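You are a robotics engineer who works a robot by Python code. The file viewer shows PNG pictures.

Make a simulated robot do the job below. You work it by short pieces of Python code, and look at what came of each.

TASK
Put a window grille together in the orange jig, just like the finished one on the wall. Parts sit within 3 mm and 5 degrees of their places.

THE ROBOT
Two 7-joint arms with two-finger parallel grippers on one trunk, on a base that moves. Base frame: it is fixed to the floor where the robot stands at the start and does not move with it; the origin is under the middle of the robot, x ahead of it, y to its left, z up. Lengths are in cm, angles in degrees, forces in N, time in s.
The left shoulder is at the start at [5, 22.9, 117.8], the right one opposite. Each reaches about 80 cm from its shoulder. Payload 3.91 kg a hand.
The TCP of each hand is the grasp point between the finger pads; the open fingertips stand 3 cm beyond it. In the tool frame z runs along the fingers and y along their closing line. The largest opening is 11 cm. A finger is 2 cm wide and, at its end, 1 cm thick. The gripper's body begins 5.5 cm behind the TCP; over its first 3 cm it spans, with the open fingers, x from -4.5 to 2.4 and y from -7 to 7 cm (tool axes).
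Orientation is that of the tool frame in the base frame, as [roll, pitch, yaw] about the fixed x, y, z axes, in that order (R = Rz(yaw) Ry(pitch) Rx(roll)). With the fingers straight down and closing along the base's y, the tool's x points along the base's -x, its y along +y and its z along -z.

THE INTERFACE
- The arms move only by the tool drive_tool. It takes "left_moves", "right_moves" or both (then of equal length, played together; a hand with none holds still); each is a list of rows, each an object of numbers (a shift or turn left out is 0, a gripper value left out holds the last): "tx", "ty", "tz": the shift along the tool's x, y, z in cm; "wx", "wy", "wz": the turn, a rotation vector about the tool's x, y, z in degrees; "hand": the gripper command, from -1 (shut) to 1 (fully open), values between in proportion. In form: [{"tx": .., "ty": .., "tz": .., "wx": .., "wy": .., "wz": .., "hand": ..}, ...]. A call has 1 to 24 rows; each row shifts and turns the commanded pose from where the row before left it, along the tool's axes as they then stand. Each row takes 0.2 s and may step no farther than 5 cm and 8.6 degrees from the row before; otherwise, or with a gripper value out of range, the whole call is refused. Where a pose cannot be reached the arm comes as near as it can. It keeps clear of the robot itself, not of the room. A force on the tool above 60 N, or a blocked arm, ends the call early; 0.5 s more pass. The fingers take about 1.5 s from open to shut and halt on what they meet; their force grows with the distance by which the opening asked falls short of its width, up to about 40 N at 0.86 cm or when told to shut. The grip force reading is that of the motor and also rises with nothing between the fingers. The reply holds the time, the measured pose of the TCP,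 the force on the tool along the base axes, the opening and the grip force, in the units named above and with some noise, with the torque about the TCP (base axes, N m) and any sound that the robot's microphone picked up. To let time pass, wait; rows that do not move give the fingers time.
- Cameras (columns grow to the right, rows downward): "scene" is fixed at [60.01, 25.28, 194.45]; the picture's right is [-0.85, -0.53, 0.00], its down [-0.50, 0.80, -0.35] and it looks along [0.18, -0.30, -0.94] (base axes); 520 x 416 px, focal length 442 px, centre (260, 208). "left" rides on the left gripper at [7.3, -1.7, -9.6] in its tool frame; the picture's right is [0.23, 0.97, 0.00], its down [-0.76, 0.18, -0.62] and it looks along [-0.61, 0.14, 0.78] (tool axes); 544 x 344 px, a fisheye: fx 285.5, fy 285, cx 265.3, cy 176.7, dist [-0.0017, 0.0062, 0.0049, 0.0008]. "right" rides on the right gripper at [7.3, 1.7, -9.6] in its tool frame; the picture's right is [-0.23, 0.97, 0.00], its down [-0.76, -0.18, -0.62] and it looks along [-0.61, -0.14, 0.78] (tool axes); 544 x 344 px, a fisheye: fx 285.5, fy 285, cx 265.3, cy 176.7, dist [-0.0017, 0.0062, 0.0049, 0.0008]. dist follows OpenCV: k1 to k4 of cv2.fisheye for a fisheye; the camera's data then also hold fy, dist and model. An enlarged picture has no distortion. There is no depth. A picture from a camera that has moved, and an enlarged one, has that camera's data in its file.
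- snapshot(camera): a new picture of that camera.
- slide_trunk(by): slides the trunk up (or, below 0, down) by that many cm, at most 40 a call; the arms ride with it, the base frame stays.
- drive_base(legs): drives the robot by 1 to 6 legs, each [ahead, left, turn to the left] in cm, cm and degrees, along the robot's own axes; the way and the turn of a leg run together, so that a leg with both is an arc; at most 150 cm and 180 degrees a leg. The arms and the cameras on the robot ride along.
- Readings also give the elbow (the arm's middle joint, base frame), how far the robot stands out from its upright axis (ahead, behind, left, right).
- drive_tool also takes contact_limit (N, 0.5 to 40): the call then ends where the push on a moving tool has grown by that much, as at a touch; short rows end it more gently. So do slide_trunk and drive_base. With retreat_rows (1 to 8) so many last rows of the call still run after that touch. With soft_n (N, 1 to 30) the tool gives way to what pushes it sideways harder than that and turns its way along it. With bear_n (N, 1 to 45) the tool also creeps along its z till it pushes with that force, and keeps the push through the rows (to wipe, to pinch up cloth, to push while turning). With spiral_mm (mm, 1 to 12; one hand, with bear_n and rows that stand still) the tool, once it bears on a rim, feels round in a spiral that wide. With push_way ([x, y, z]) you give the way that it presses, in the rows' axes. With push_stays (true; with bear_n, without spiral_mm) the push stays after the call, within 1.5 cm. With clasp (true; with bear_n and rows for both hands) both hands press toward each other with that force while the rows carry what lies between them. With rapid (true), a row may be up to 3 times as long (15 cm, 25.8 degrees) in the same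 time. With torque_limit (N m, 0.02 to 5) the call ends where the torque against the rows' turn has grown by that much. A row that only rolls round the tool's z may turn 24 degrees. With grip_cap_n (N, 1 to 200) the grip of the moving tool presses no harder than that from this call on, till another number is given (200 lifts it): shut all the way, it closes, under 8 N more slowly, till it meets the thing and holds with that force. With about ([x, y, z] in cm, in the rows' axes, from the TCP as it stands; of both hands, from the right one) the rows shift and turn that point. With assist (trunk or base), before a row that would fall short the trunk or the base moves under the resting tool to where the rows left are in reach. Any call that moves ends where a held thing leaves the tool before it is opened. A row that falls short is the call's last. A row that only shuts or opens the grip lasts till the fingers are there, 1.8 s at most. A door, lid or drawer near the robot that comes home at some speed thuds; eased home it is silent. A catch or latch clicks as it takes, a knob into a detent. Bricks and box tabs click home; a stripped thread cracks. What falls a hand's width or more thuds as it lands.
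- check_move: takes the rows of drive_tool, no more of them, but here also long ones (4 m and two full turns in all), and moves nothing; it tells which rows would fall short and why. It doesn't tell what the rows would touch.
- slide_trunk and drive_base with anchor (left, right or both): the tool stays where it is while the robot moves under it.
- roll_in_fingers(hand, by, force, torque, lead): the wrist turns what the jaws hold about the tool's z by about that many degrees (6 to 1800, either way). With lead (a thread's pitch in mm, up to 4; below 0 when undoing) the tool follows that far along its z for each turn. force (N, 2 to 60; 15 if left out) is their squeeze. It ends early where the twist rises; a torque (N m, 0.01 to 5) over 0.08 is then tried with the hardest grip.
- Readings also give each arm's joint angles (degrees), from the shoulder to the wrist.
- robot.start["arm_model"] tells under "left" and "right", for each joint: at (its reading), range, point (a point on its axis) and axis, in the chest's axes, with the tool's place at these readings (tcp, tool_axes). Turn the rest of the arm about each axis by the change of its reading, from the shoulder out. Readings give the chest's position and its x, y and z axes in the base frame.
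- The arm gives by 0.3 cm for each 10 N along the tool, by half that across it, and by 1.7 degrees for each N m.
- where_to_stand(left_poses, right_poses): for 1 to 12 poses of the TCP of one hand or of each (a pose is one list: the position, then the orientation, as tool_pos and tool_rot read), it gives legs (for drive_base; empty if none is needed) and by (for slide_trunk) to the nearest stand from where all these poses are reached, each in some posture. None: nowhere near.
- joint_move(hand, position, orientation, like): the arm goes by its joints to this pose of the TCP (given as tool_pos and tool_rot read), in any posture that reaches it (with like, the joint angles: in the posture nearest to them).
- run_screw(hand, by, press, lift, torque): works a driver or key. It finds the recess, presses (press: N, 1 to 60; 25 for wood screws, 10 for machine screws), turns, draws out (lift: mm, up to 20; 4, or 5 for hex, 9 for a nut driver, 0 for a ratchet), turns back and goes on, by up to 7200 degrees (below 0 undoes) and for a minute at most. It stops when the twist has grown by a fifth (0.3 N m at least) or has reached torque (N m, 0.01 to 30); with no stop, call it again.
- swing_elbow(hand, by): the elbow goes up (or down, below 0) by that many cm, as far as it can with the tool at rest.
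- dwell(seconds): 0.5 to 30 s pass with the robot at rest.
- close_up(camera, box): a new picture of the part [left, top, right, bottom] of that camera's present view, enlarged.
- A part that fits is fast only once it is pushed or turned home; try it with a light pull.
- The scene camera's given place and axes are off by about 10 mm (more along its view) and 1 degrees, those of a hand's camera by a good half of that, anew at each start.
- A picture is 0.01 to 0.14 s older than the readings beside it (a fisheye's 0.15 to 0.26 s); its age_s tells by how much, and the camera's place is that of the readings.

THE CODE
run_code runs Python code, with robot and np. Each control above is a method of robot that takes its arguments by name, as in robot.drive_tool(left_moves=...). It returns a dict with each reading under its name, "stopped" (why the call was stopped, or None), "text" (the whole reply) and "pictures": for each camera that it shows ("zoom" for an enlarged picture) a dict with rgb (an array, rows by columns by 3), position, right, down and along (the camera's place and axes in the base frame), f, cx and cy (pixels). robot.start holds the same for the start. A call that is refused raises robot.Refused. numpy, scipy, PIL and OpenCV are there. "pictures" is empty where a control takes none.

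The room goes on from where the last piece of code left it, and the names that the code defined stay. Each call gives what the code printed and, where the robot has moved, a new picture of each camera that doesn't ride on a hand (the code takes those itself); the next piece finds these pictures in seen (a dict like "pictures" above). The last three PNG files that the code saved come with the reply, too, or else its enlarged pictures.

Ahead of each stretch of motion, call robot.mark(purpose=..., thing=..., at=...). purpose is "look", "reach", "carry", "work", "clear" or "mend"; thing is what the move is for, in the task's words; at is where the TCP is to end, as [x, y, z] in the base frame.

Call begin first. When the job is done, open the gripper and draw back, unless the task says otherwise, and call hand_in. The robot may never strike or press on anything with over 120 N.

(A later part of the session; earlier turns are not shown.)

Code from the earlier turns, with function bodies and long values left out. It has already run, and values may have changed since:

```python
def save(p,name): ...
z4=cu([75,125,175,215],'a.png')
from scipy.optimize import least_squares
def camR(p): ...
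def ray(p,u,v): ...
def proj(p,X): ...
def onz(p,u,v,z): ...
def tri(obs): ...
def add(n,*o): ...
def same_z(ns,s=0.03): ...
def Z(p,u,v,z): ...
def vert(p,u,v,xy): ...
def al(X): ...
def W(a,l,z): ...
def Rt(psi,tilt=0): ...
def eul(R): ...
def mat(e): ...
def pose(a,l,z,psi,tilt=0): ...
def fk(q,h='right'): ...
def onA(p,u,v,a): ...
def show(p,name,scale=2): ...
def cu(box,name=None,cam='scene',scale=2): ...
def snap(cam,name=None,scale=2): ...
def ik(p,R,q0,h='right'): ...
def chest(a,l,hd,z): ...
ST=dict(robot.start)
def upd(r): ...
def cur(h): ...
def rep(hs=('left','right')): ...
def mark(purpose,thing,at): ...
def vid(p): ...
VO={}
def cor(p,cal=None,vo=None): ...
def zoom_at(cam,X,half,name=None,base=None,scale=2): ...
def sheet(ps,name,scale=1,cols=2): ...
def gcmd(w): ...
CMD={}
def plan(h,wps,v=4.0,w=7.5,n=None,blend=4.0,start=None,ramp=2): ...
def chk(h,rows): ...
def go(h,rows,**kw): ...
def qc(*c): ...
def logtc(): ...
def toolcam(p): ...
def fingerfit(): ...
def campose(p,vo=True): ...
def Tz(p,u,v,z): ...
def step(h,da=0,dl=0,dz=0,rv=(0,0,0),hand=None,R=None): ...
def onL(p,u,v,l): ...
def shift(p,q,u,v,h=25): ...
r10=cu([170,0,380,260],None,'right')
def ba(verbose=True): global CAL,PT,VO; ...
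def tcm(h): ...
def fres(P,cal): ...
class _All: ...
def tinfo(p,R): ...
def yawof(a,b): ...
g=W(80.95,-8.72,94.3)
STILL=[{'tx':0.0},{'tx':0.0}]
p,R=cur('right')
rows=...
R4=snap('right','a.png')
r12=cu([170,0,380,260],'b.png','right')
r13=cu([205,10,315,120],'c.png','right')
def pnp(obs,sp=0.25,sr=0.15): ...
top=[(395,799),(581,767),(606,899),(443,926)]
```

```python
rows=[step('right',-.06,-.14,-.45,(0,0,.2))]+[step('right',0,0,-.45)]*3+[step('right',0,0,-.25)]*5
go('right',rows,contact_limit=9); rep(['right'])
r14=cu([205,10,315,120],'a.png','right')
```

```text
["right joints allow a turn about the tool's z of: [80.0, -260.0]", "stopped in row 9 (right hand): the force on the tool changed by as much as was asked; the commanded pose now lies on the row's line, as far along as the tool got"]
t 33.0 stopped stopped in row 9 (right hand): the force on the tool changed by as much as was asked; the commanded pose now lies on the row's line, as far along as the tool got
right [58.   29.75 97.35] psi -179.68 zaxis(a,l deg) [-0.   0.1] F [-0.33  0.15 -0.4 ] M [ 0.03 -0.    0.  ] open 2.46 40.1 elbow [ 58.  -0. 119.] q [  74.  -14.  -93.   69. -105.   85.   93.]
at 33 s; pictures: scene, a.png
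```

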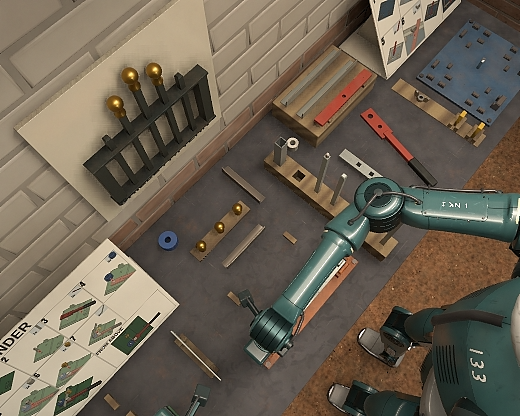

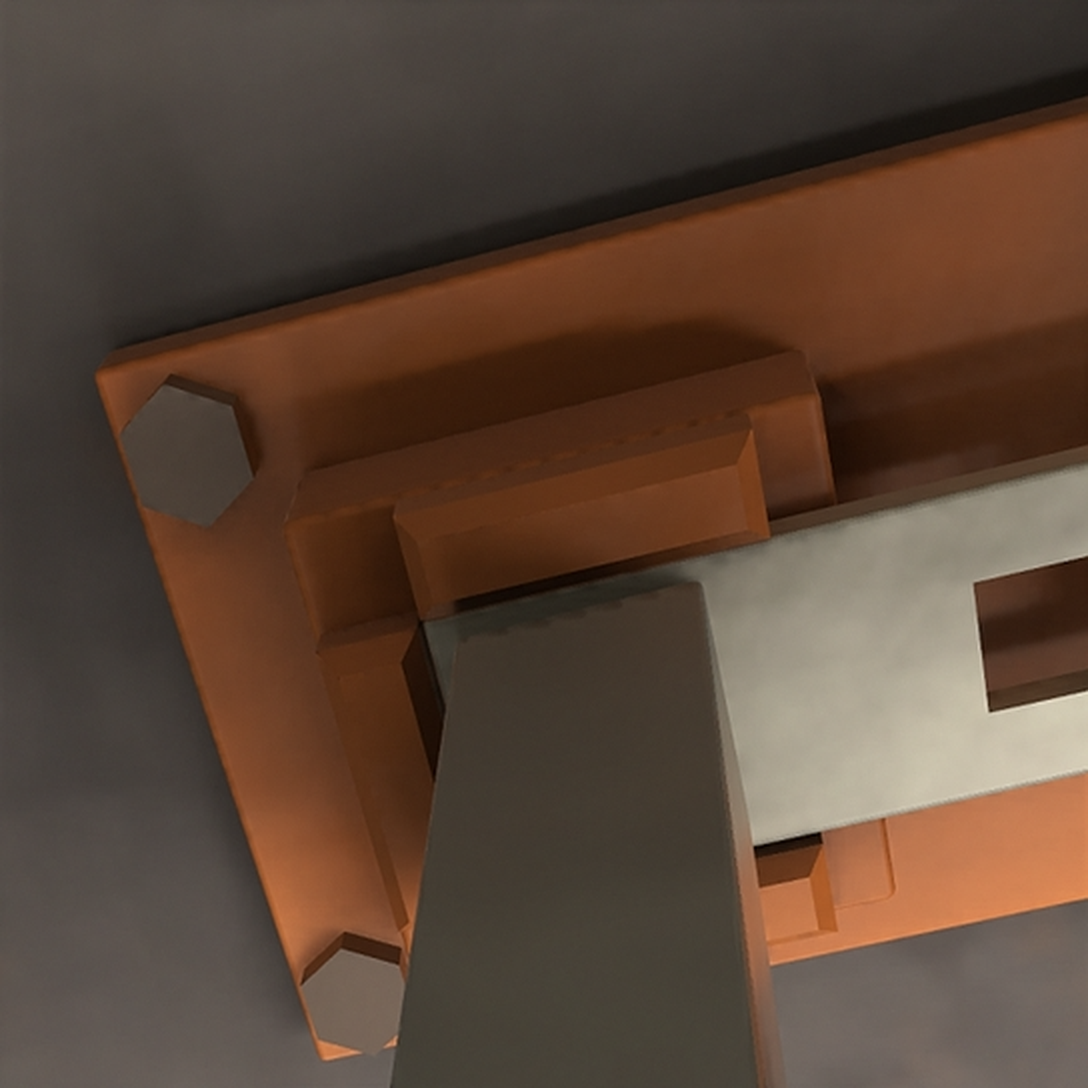

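```python
CMD['right']=(W(58.03,29.75,97.3),Rt(-179.85))
def mv(h,wps,pre=[],post=[],check=True,kw={},**k):
    rows=pre+plan(h,wps,start=CMD[h],**k)+post
    if check:
        t=robot.check_move(**{h+'_moves':rows[:24]})['text']
        if 'every row is in reach' not in t: print(len(rows),t); raise RuntimeError('not in reach')
    print('rows',len(rows))
    r=go(h,rows,**kw)
    if r['stopped']:
        rep([h]); raise RuntimeError('stopped: '+r['stopped'])
    CMD[h]=(np.array(wps[-1][0],float),wps[-1][1]); return r
mark('clear','post',W(58.03,29.75,103.5))
go('right',[{'hand':gcmd(4.8)}])
g=W(87.94,-8.73,94.3)
mark('reach','post',g)
mv('right',[(W(58.03,29.75,105),Rt(-180)),(W(86,3,104),Rt(-180)),(W(87.94,-8.73,102.5),Rt(-180)),(g,Rt(-180))],v=3.8,blend=[3,6,3],ramp=3,post=STILL)
rep(['right'])
r15=cu([170,0,380,260],'a.png','right'); zb=zoom_at('scene',W(58,29.75,92),35,'b.png')
```

```text
["right joints allow a turn about the tool's z of: [80.0, -260.0]"]
rows 22
["right joints allow a turn about the tool's z of: [140.0, -190.0]"]
t 38.3 stopped None
right [88.03 -8.78 94.19] psi -179.68 zaxis(a,l deg) [-0.1  0.1] F [0.26 0.25 0.2 ] M [ 0.03 -0.   -0.02] open 4.77 0.0 elbow [ 61. -20. 120.] q [ 74.  24. -85.  39. -98.  78.  25.]
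at 38 s; pictures: scene, a.png, b.png
```

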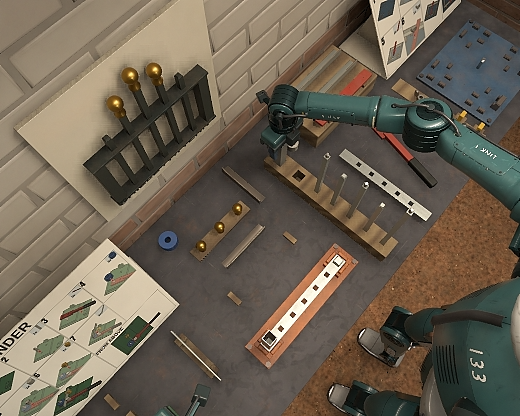

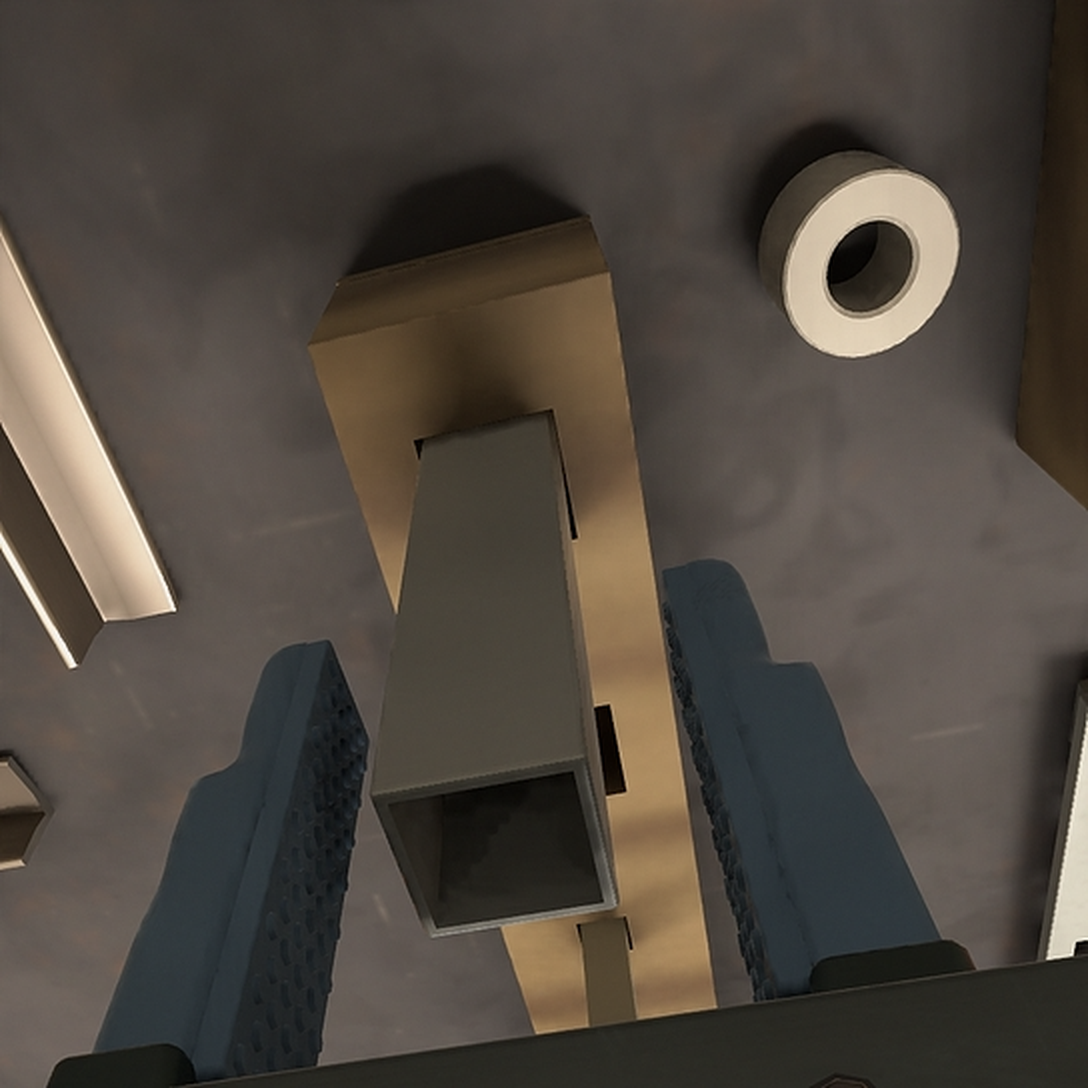

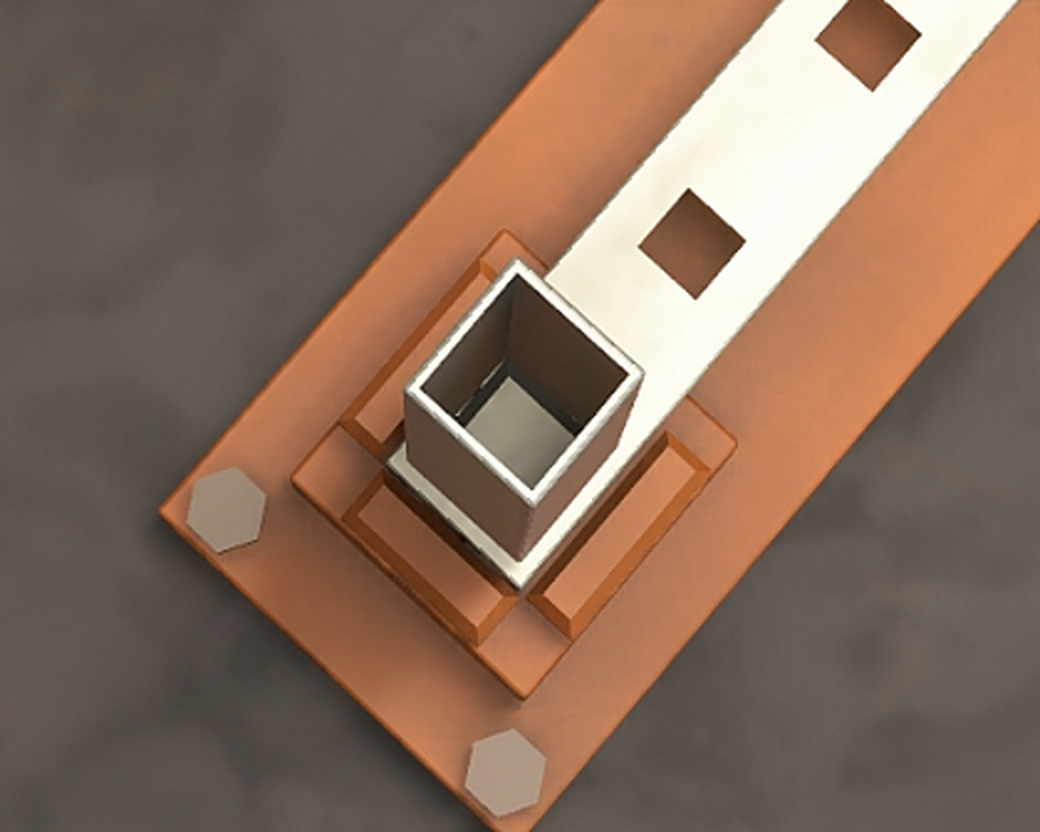

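```python
print('left post top',al(Z(zb,*qc((517,275),(629,373),(532,489),(421,390)),98.3)))
go('right',[step('right',-.05,.08,0,hand=0),{'hand':-1}]); CMD['right']=(CMD['right'][0]+W(-.05,.08,0),CMD['right'][1]); rep(['right'])
assert 2.3<ST['right_opening']<2.6
mark('carry','post',W(58.03,2.73,97.3))
p=CMD['right'][0]
mv('right',[(p+[0,0,8.5],Rt(-180)),(W(82,3.5,103.5),Rt(-180)),(W(58.03,2.73,103),Rt(-180.15)),(W(58.03,2.73,99.4),Rt(-180.15))],v=3.2,blend=[2.5,6,2],ramp=3,post=STILL); rep(['right'])
R5=snap('right','a.png'); r16=cu([100,0,360,240],'b.png','right'); r17=cu([205,10,315,120],'c.png','right')
```

```text
left post top [58.02 29.75 98.3 ]
["right joints allow a turn about the tool's z of: [140.0, -190.0]"]
t 39.3 stopped None
right [87.92 -8.7  94.47] psi -179.88 zaxis(a,l deg) [-0.1 -0. ] F [-0.16  0.38  0.6 ] M [ 0.    0.   -0.02] open 2.47 39.8 elbow [ 60. -20. 120.] q [ 74.  24. -85.  40. -98.  78.  26.]
rows 20
["right joints allow a turn about the tool's z of: [80.0, -270.0]"]
t 43.4 stopped None
right [58.    2.66 99.3 ] psi -179.88 zaxis(a,l deg) [-0.1 -0. ] F [-0.48 -0.18 -2.1 ] M [ 0.04  0.01 -0.02] open 2.47 39.7 elbow [ 58. -27. 120.] q [  71.   38.  -90.  122. -108.   88.   94.]
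at 43 s; pictures: scene, a.png, b.png, c.png
```

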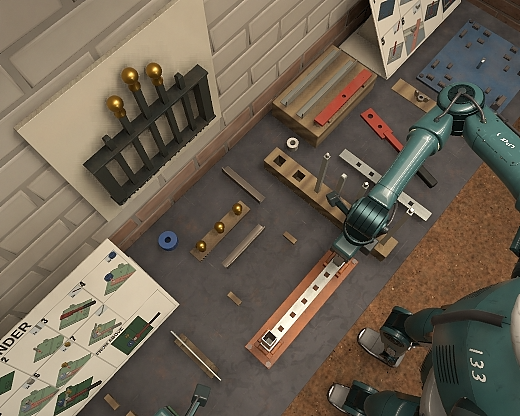

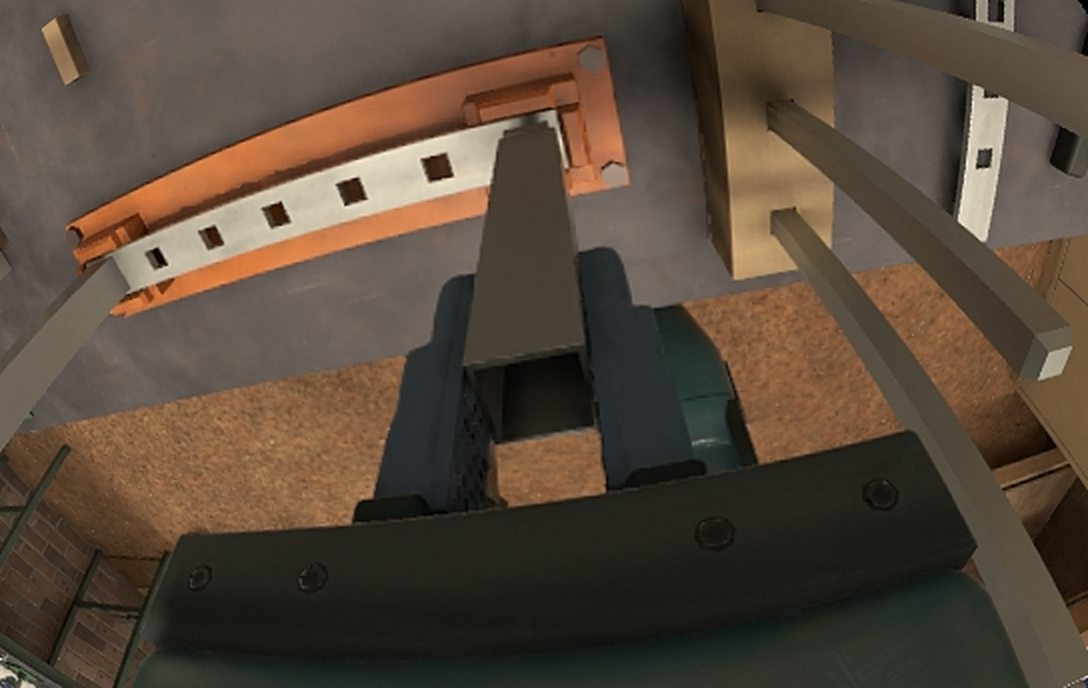

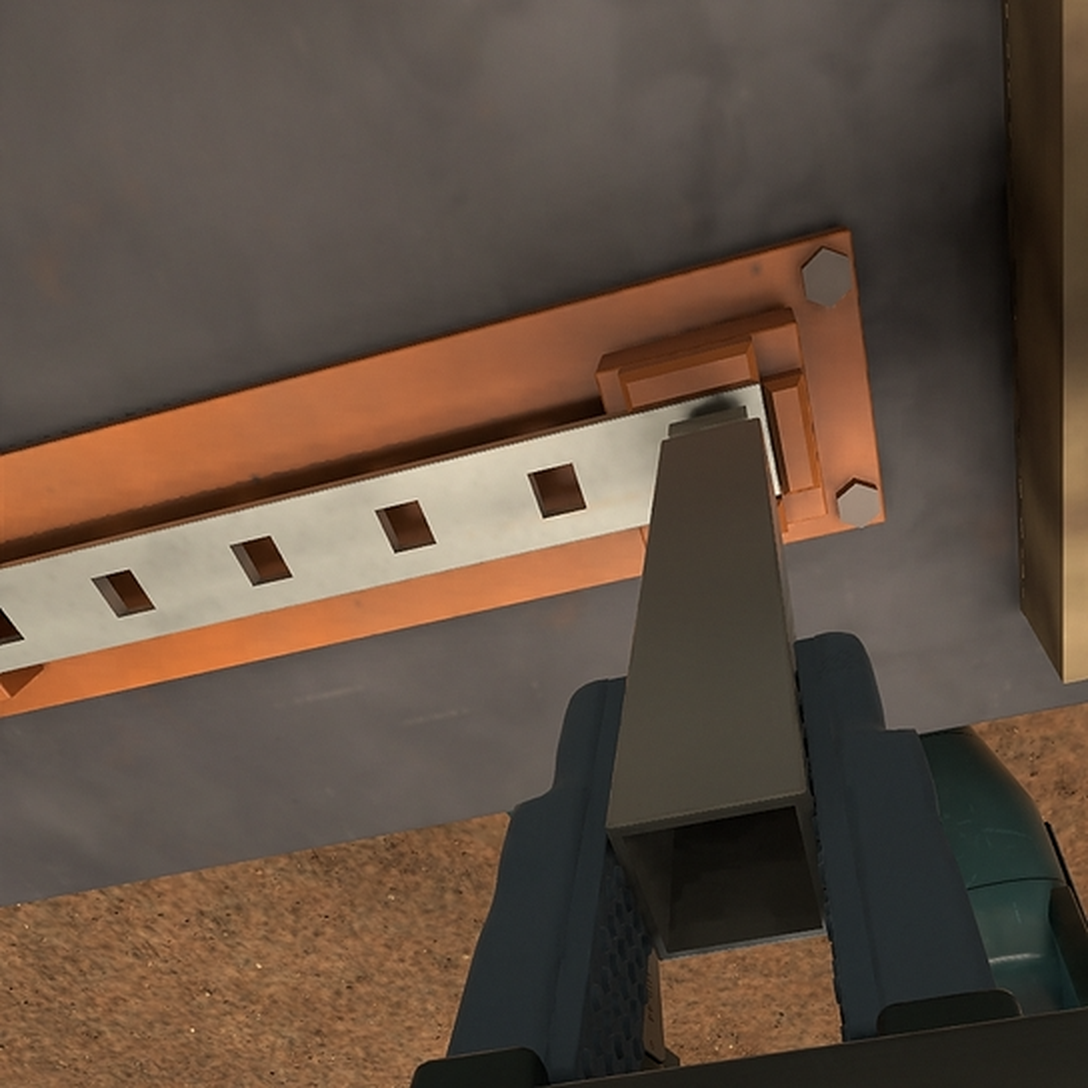

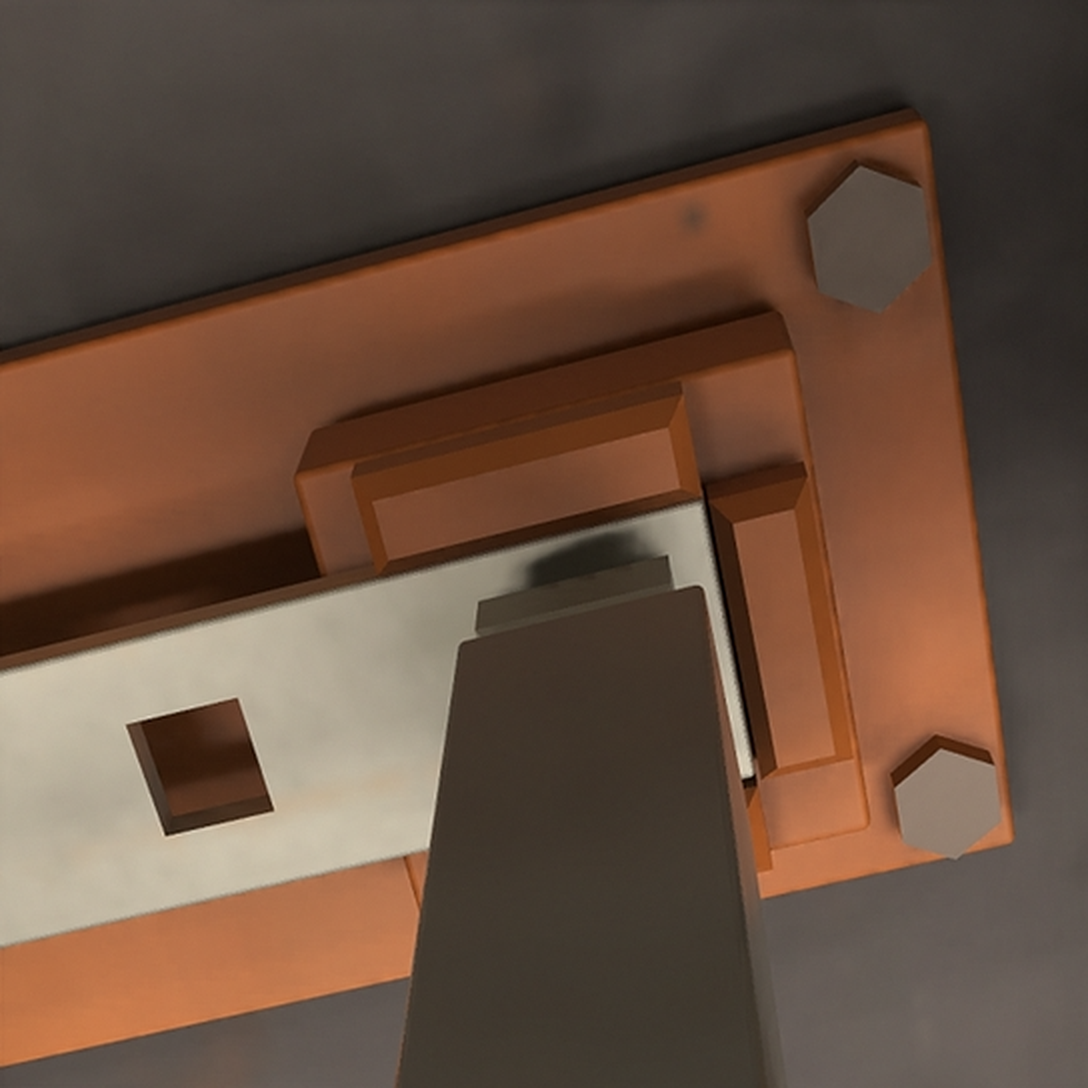

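```python
pp=pnp([(r17,'s_h1',*qc((127,724),(238,698),(274,811),(165,835))),(r16,'s_h2',405,526),(r16,'s_h3',261,561),(r16,'s_h4',123,594),(R5,'s_h5',156,259),(r17,'b_fr',870,240),(r17,'b_nr',947,804),(R5,'bar2',1055,362),(R5,'t_h5',984,158)])
b=(Tz(r17,458,645,14)+Tz(r17,707,585,14))/2-[1.25,0,0]; B=al(pp[0]+pp[1]@b); print(b,B)
sf=(al(Z(r17,479,602,83.3))+al(Z(r17,667,555,83.3)))/2-[1.02,0,0]; print('spigot',sf)
d=sf-B; print(d); assert np.hypot(*d[:2])<0.3
rows=[step('right',d[0],d[1],-.35)]+[step('right',0,0,-.45)]*2+[step('right',0,0,-.25)]*5
go('right',rows,contact_limit=9); rep(['right'])
CMD['right']=(CMD['right'][0]+W(d[0],d[1],0),CMD['right'][1]); CMD['right'][0][2]=97.3
r18=cu([205,10,315,120],'a.png','right')
```

```text
pnp [-0.14 -0.21 -0.11  0.14 -0.01  0.08] res [0.5 0.9 0.6 1.  0.1 0.9 0.3 0.2 0.2 0.1 0.3 0.5 0.2 2.  0.4 0.  0.6 0.8]
TCP pos [58.04  2.62 99.27] psi -179.91 tilt [ 0.12 -0.13]
[-0.14  0.01 14.  ] [57.93  2.58 85.27]
spigot [57.98  2.72 83.3 ]
[ 0.05  0.14 -1.97]
["right joints allow a turn about the tool's z of: [80.0, -270.0]", "stopped in row 8 (right hand): the force on the tool changed by as much as was asked; the commanded pose now lies on the row's line, as far along as the tool got"]
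t 45.6 stopped stopped in row 8 (right hand): the force on the tool changed by as much as was asked; the commanded pose now lies on the row's line, as far along as the tool got
right [58.07  2.75 97.53] psi -179.88 zaxis(a,l deg) [-0.1 -0. ] F [-0.87 -0.86  0.1 ] M [-0.04  0.02 -0.02] open 2.47 39.9 elbow [ 58. -27. 119.] q [  70.   38.  -91.  121. -111.   87.   93.]
at 46 s; pictures: scene, a.png
```

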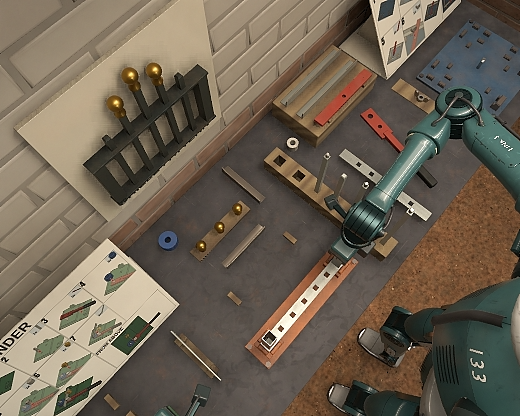

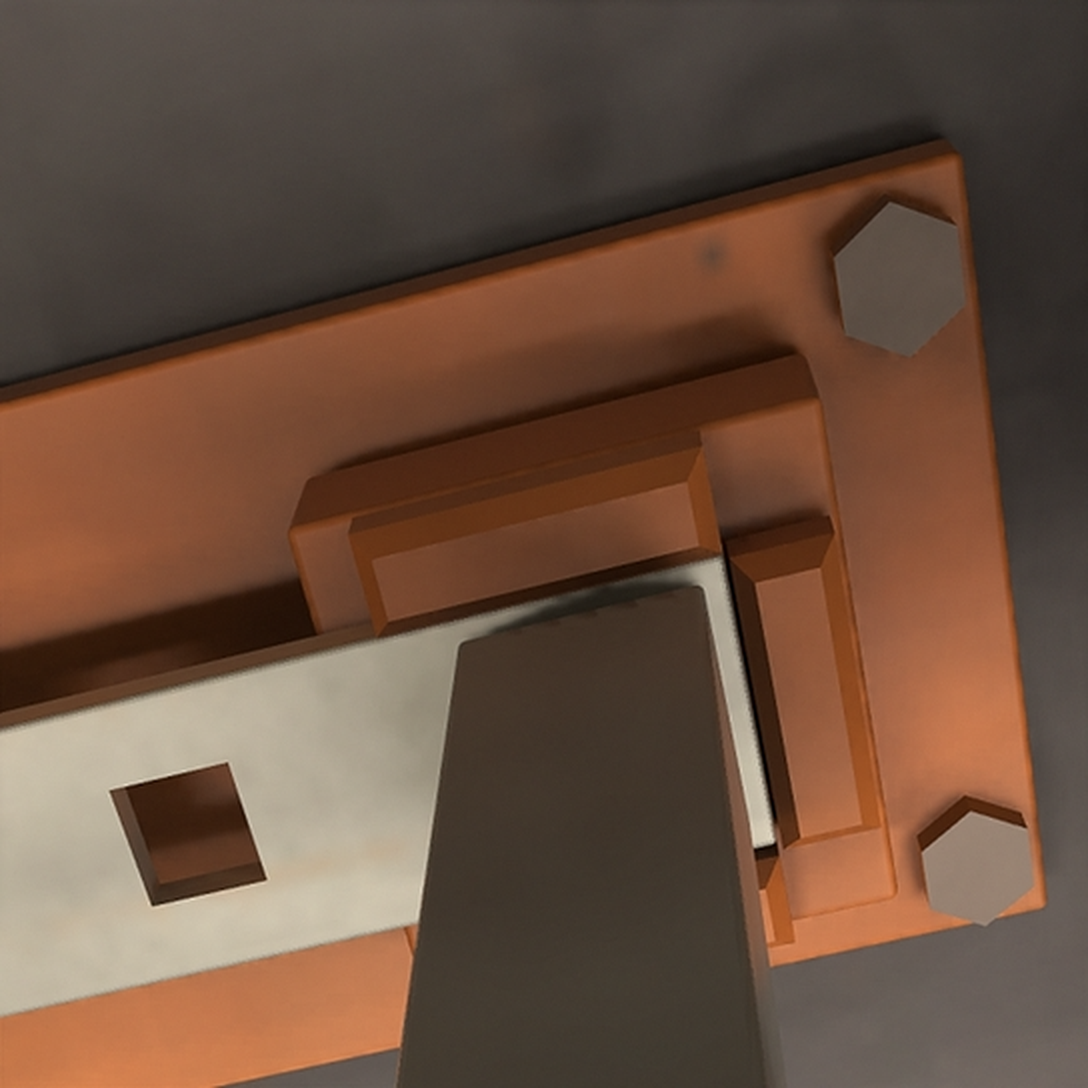

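```python
pp=pnp([(r18,'s_h1',*qc((109,790),(228,763),(267,880),(152,906))),(r18,'b_fr',900,281),(r18,'b_nr',979,869)])
assert abs(al(pp[0])[2]-97.3)<0.25
CMD['right']=(W(58.09,2.78,97.33),Rt(-180.0))
mark('clear','post',W(58.09,2.78,104))
go('right',[{'hand':gcmd(5.2)}])
g=W(62.23,-24.1,83.6)
mark('reach','top rail',g)
mv('right',[(W(58.09,2.78,113),Rt(-180)),(W(62.23,-24.1,113),Rt(-180)),(g,Rt(-180))],v=4.0,blend=[6,7],ramp=3,post=STILL)
rep(['right'])
r19=cu([170,0,380,260],'a.png','right'); za=zoom_at('scene',W(58,2.7,92),40,'b.png')
```

```text
pnp [-0.11 -0.28 -0.03  0.09 -0.05 -0.01] res [0.4 0.4 0.9 0.4 0.5 1.6]
TCP pos [58.14  2.71 97.36] psi -179.92 tilt [ 0.06 -0.06]
["right joints allow a turn about the tool's z of: [80.0, -270.0]"]
rows 22
["right joints allow a turn about the tool's z of: [120.0, -220.0]"]
t 50.9 stopped None
right [ 62.12 -24.01  83.67] psi -179.88 zaxis(a,l deg) [-0.2 -0. ] F [0.84 0.44 0.2 ] M [-0.03 -0.02 -0.01] open 5.15 0.0 elbow [ 45. -41. 121.] q [  53.   72.  -95.  103. -114.   55.   49.]
at 51 s; pictures: scene, a.png, b.png
```

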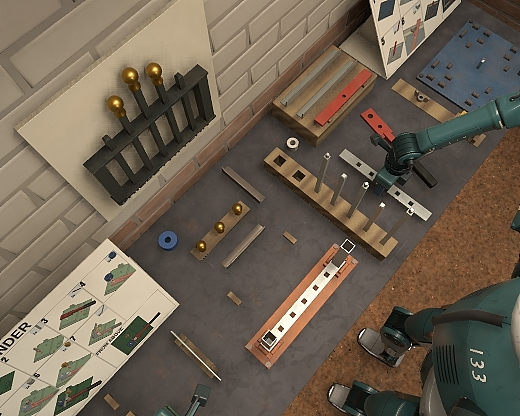

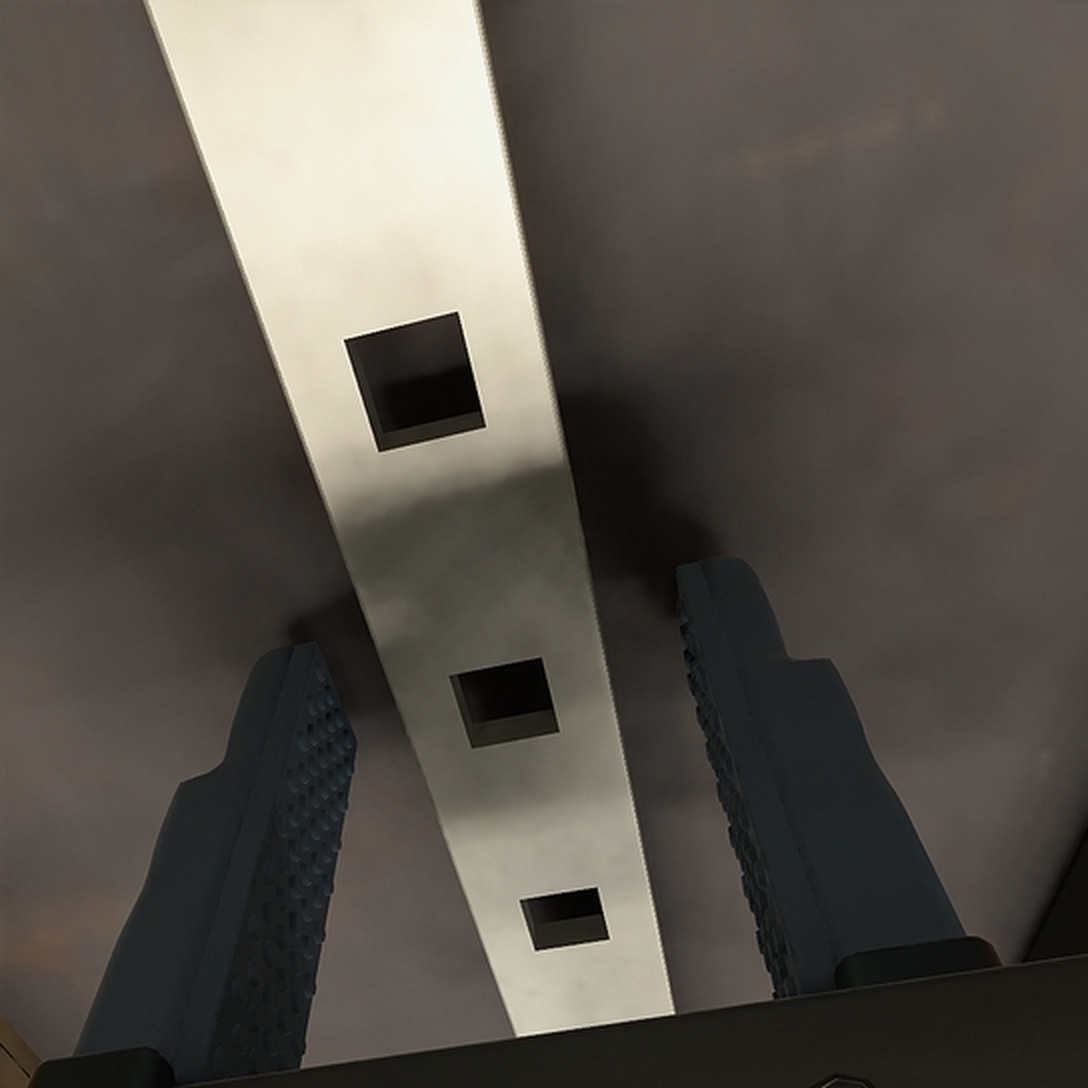

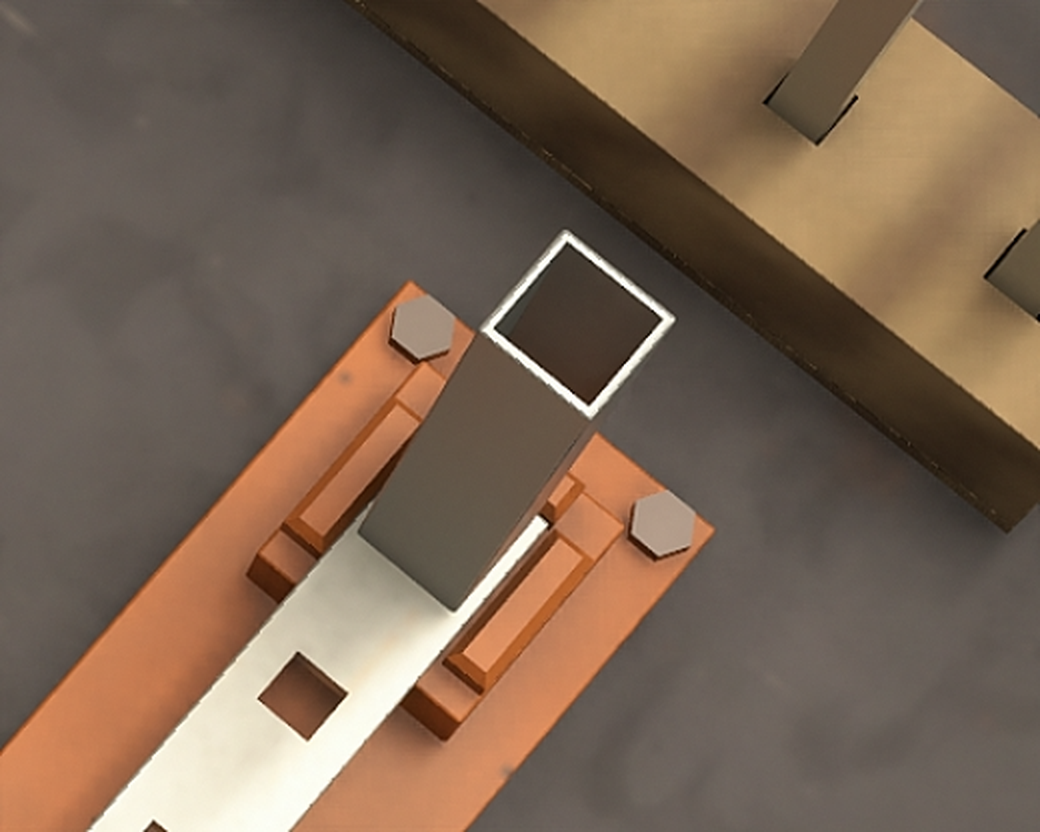

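```python
print('right post top',al(Z(za,*qc((567,242),(663,319),(589,405),(495,329)),98.3)))
hs=[qc((344,340),(458,311),(486,427),(379,452)),qc((449,675),(542,657),(560,732),(471,749)),qc((519,900),(597,887),(610,940),(535,951))]
for zz in(1.7,1.8,1.9): print([Tz(r19,*q,zz) for q in hs])
go('right',[{'hand':-1}]); rep(['right']); assert 2.8<ST['right_opening']<3.1
mark('carry','top rail',W(58.0,16.24,100.7))
p=CMD['right'][0]
mv('right',[(p+[0,0,32.5],Rt(-180)),(W(58.0,16.24,116),Rt(-95)),(W(58.0,16.24,102.8),Rt(-90))],v=4.0,blend=[5,7],ramp=3,post=STILL); rep(['right'])
R6=snap('right','a.png'); r20=cu([170,0,380,260],'b.png','right'); zb=zoom_at('scene',W(58,26,97),45,'c.png')
```

```text
right post top [58.04  2.75 98.3 ]
[array([4.55, 0.02, 1.7 ]), array([0.14, 0.01, 1.7 ]), array([-4.28, -0.  ,  1.7 ])]
[array([4.53, 0.  , 1.8 ]), array([ 0.08, -0.  ,  1.8 ]), array([-4.39, -0.02,  1.8 ])]
[array([ 4.5 , -0.01,  1.9 ]), array([ 0.01, -0.02,  1.9 ]), array([-4.5 , -0.03,  1.9 ])]
["right joints allow a turn about the tool's z of: [120.0, -220.0]"]
t 51.7 stopped None
right [ 62.11 -24.01  83.68] psi -179.88 zaxis(a,l deg) [-0.1 -0. ] F [ 1.36 -0.28  0.3 ] M [0.03 0.   0.03] open 2.97 40.1 elbow [ 45. -41. 121.] q [  53.   72.  -94.  103. -114.   55.   49.]
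rows 28
["right joints allow a turn about the tool's z of: [160.0, -180.0]"]
["right joints allow a turn about the tool's z of: [170.0, -180.0]"]
t 57.9 stopped None
right [ 57.99  16.4  102.78] psi -89.88 zaxis(a,l deg) [ 0.  -0.2] F [-0.44 -0.38 -4.7 ] M [-0.02  0.01 -0.01] open 2.97 39.8 elbow [ 62. -13. 124.] q [ 83.  12. -93. 104. -98.  87.  12.]
at 58 s; pictures: scene, a.png, b.png, c.png
```

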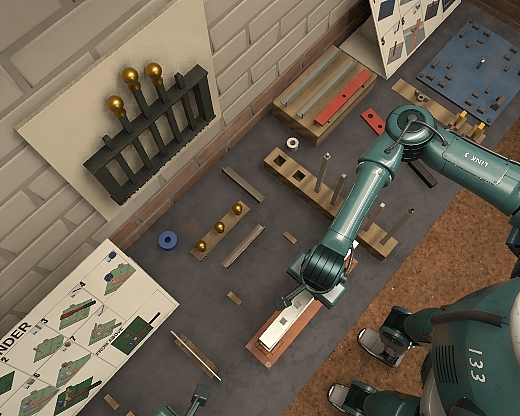

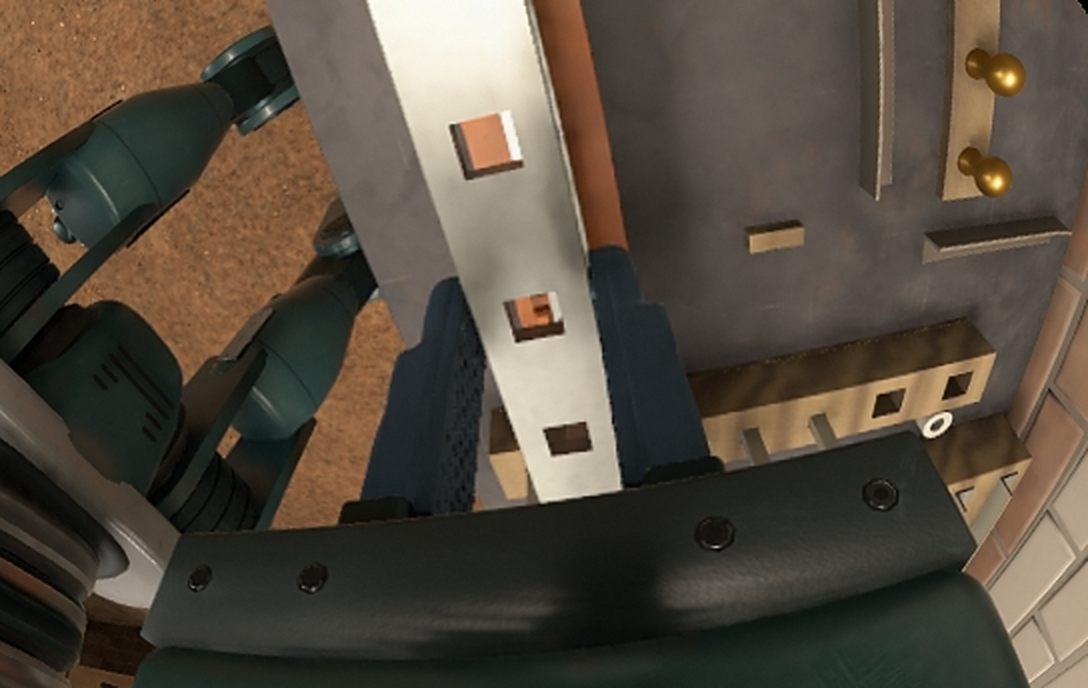

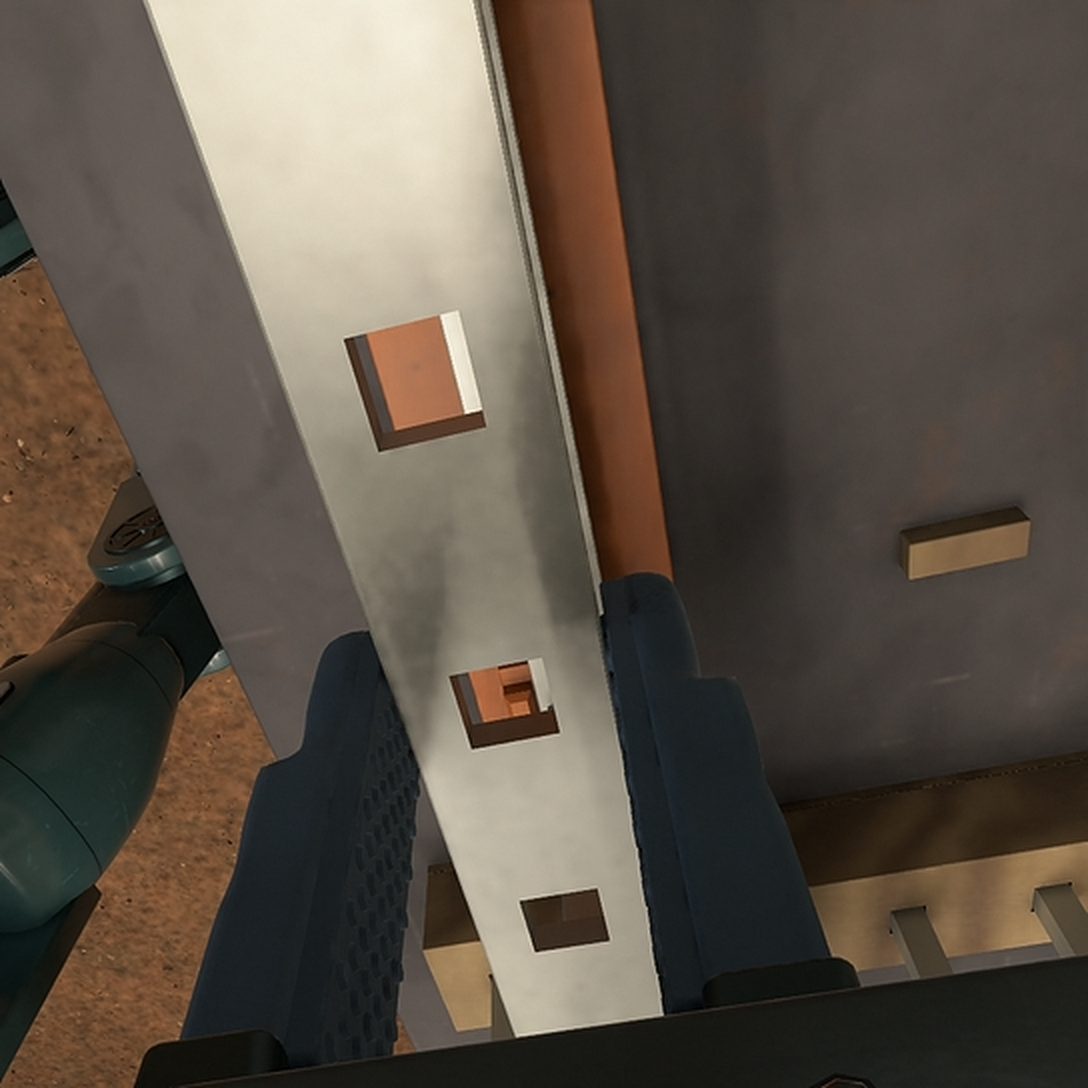

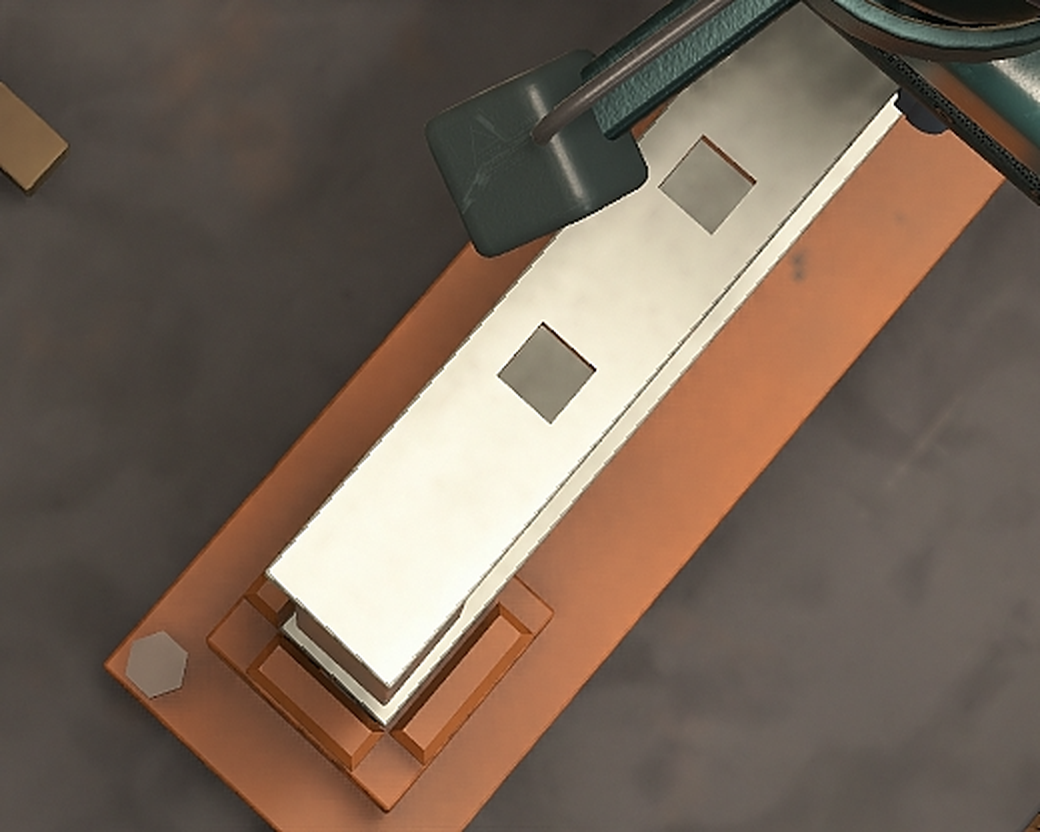

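```python
zz=100.88
c1,c2=al(Z(zb,266,572,zz)),al(Z(zb,389,686,zz)); h5=al(Z(zb,*qc((543,322),(596,370),(551,423),(498,375)),zz)); h4=al(Z(zb,*qc((704,134),(757,181),(712,234),(659,186)),zz))
e=al(Z(zb,893,93,zz))
print((c1+c2)/2,h5,h4,'near edge',c2,e, 'b_fl',al(Z(zb,156,664,PT['b_fl'][2])),al(PT['b_fl']))
# jig plate's far edge in the hand camera, in tool axes, for the turn
for zt in (22.0,): 
    a,b=Tz(r20,593,0,zt),Tz(r20,673,575,zt); print(a,b,np.degrees(np.arctan2(a[1]-b[1],a[0]-b[0])))
a,b=Tz(r20,27,228,22.8),Tz(r20,277,757,22.8); print(a,b,np.degrees(np.arctan2(a[1]-b[1],a[0]-b[0])))
a,b=Tz(r20,145,0,1.9),Tz(r20,515,1036,1.9); print(a,b,np.degrees(np.arctan2(a[1]-b[1],a[0]-b[0])))
a,b=Tz(r20,477,0,1.9),Tz(r20,661,1015,1.9); print(a,b,np.degrees(np.arctan2(a[1]-b[1],a[0]-b[0])))
pp=pnp([(R6,'ball1',992,177),(R6,'ball2',1005,75),(r20,'k_nl',424,950),(r20,'k_nr',456,1032),(r20,'k_nl0',428,868)])
```

```text
[ 58.01  31.47 100.88] [ 58.    25.5  100.88] [ 58.01  20.98 100.88] near edge [ 56.55  31.46 100.88] [ 56.53  17.45 100.88] b_fl [61.04 33.46 81.19] [61.02 33.46 81.19]
[ 6.64  3.91 22.  ] [-9.75  3.91 22.  ] -0.003511635820175012
[  5.17 -12.83  22.8 ] [-14.74 -12.81  22.8 ] -0.06667277671601524
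[ 8.36 -1.47  1.9 ] [-7.37 -1.52  1.9 ] 0.20829170826741608
[7.67 1.47 1.9 ] [-7.37  1.2   1.9 ] 1.031875872199129
pnp [-0.07 -0.04 -0.1   0.12  0.    0.15] res [1.1 0.4 0.3 0.1 1.1 0.3 1.1 0.8 0.3 0.1]
TCP pos [ 57.93  16.43 102.9 ] psi -90.03 tilt [ 0.22 -0.08]
at 58 s; pictures: none, as the robot has not moved
```

```python
rows=[step('right',.04,-.23,-.25,(0,0,.1))]+[step('right',0,0,-.35)]*2+[step('right',0,0,-.25)]*7
go('right',rows,contact_limit=9); rep(['right'])
zb=zoom_at('scene',W(58,26,97),45,'a.png'); r21=cu([170,0,380,260],'b.png','right')
```

```text
["right joints allow a turn about the tool's z of: [170.0, -180.0]", "stopped in row 10 (right hand): the force on the tool changed by as much as was asked; the commanded pose now lies on the row's line, as far along as the tool got"]
t 60.5 stopped stopped in row 10 (right hand): the force on the tool changed by as much as was asked; the commanded pose now lies on the row's line, as far along as the tool got
right [ 58.02  16.11 100.91] psi -89.88 zaxis(a,l deg) [ 0.1 -0.1] F [-0.48 -0.79 -2.5 ] M [0.01 0.04 0.03] open 2.97 40.3 elbow [ 62. -13. 122.] q [  81.   12.  -95.  103. -100.   86.   11.]
at 61 s; pictures: scene, a.png, b.png
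```

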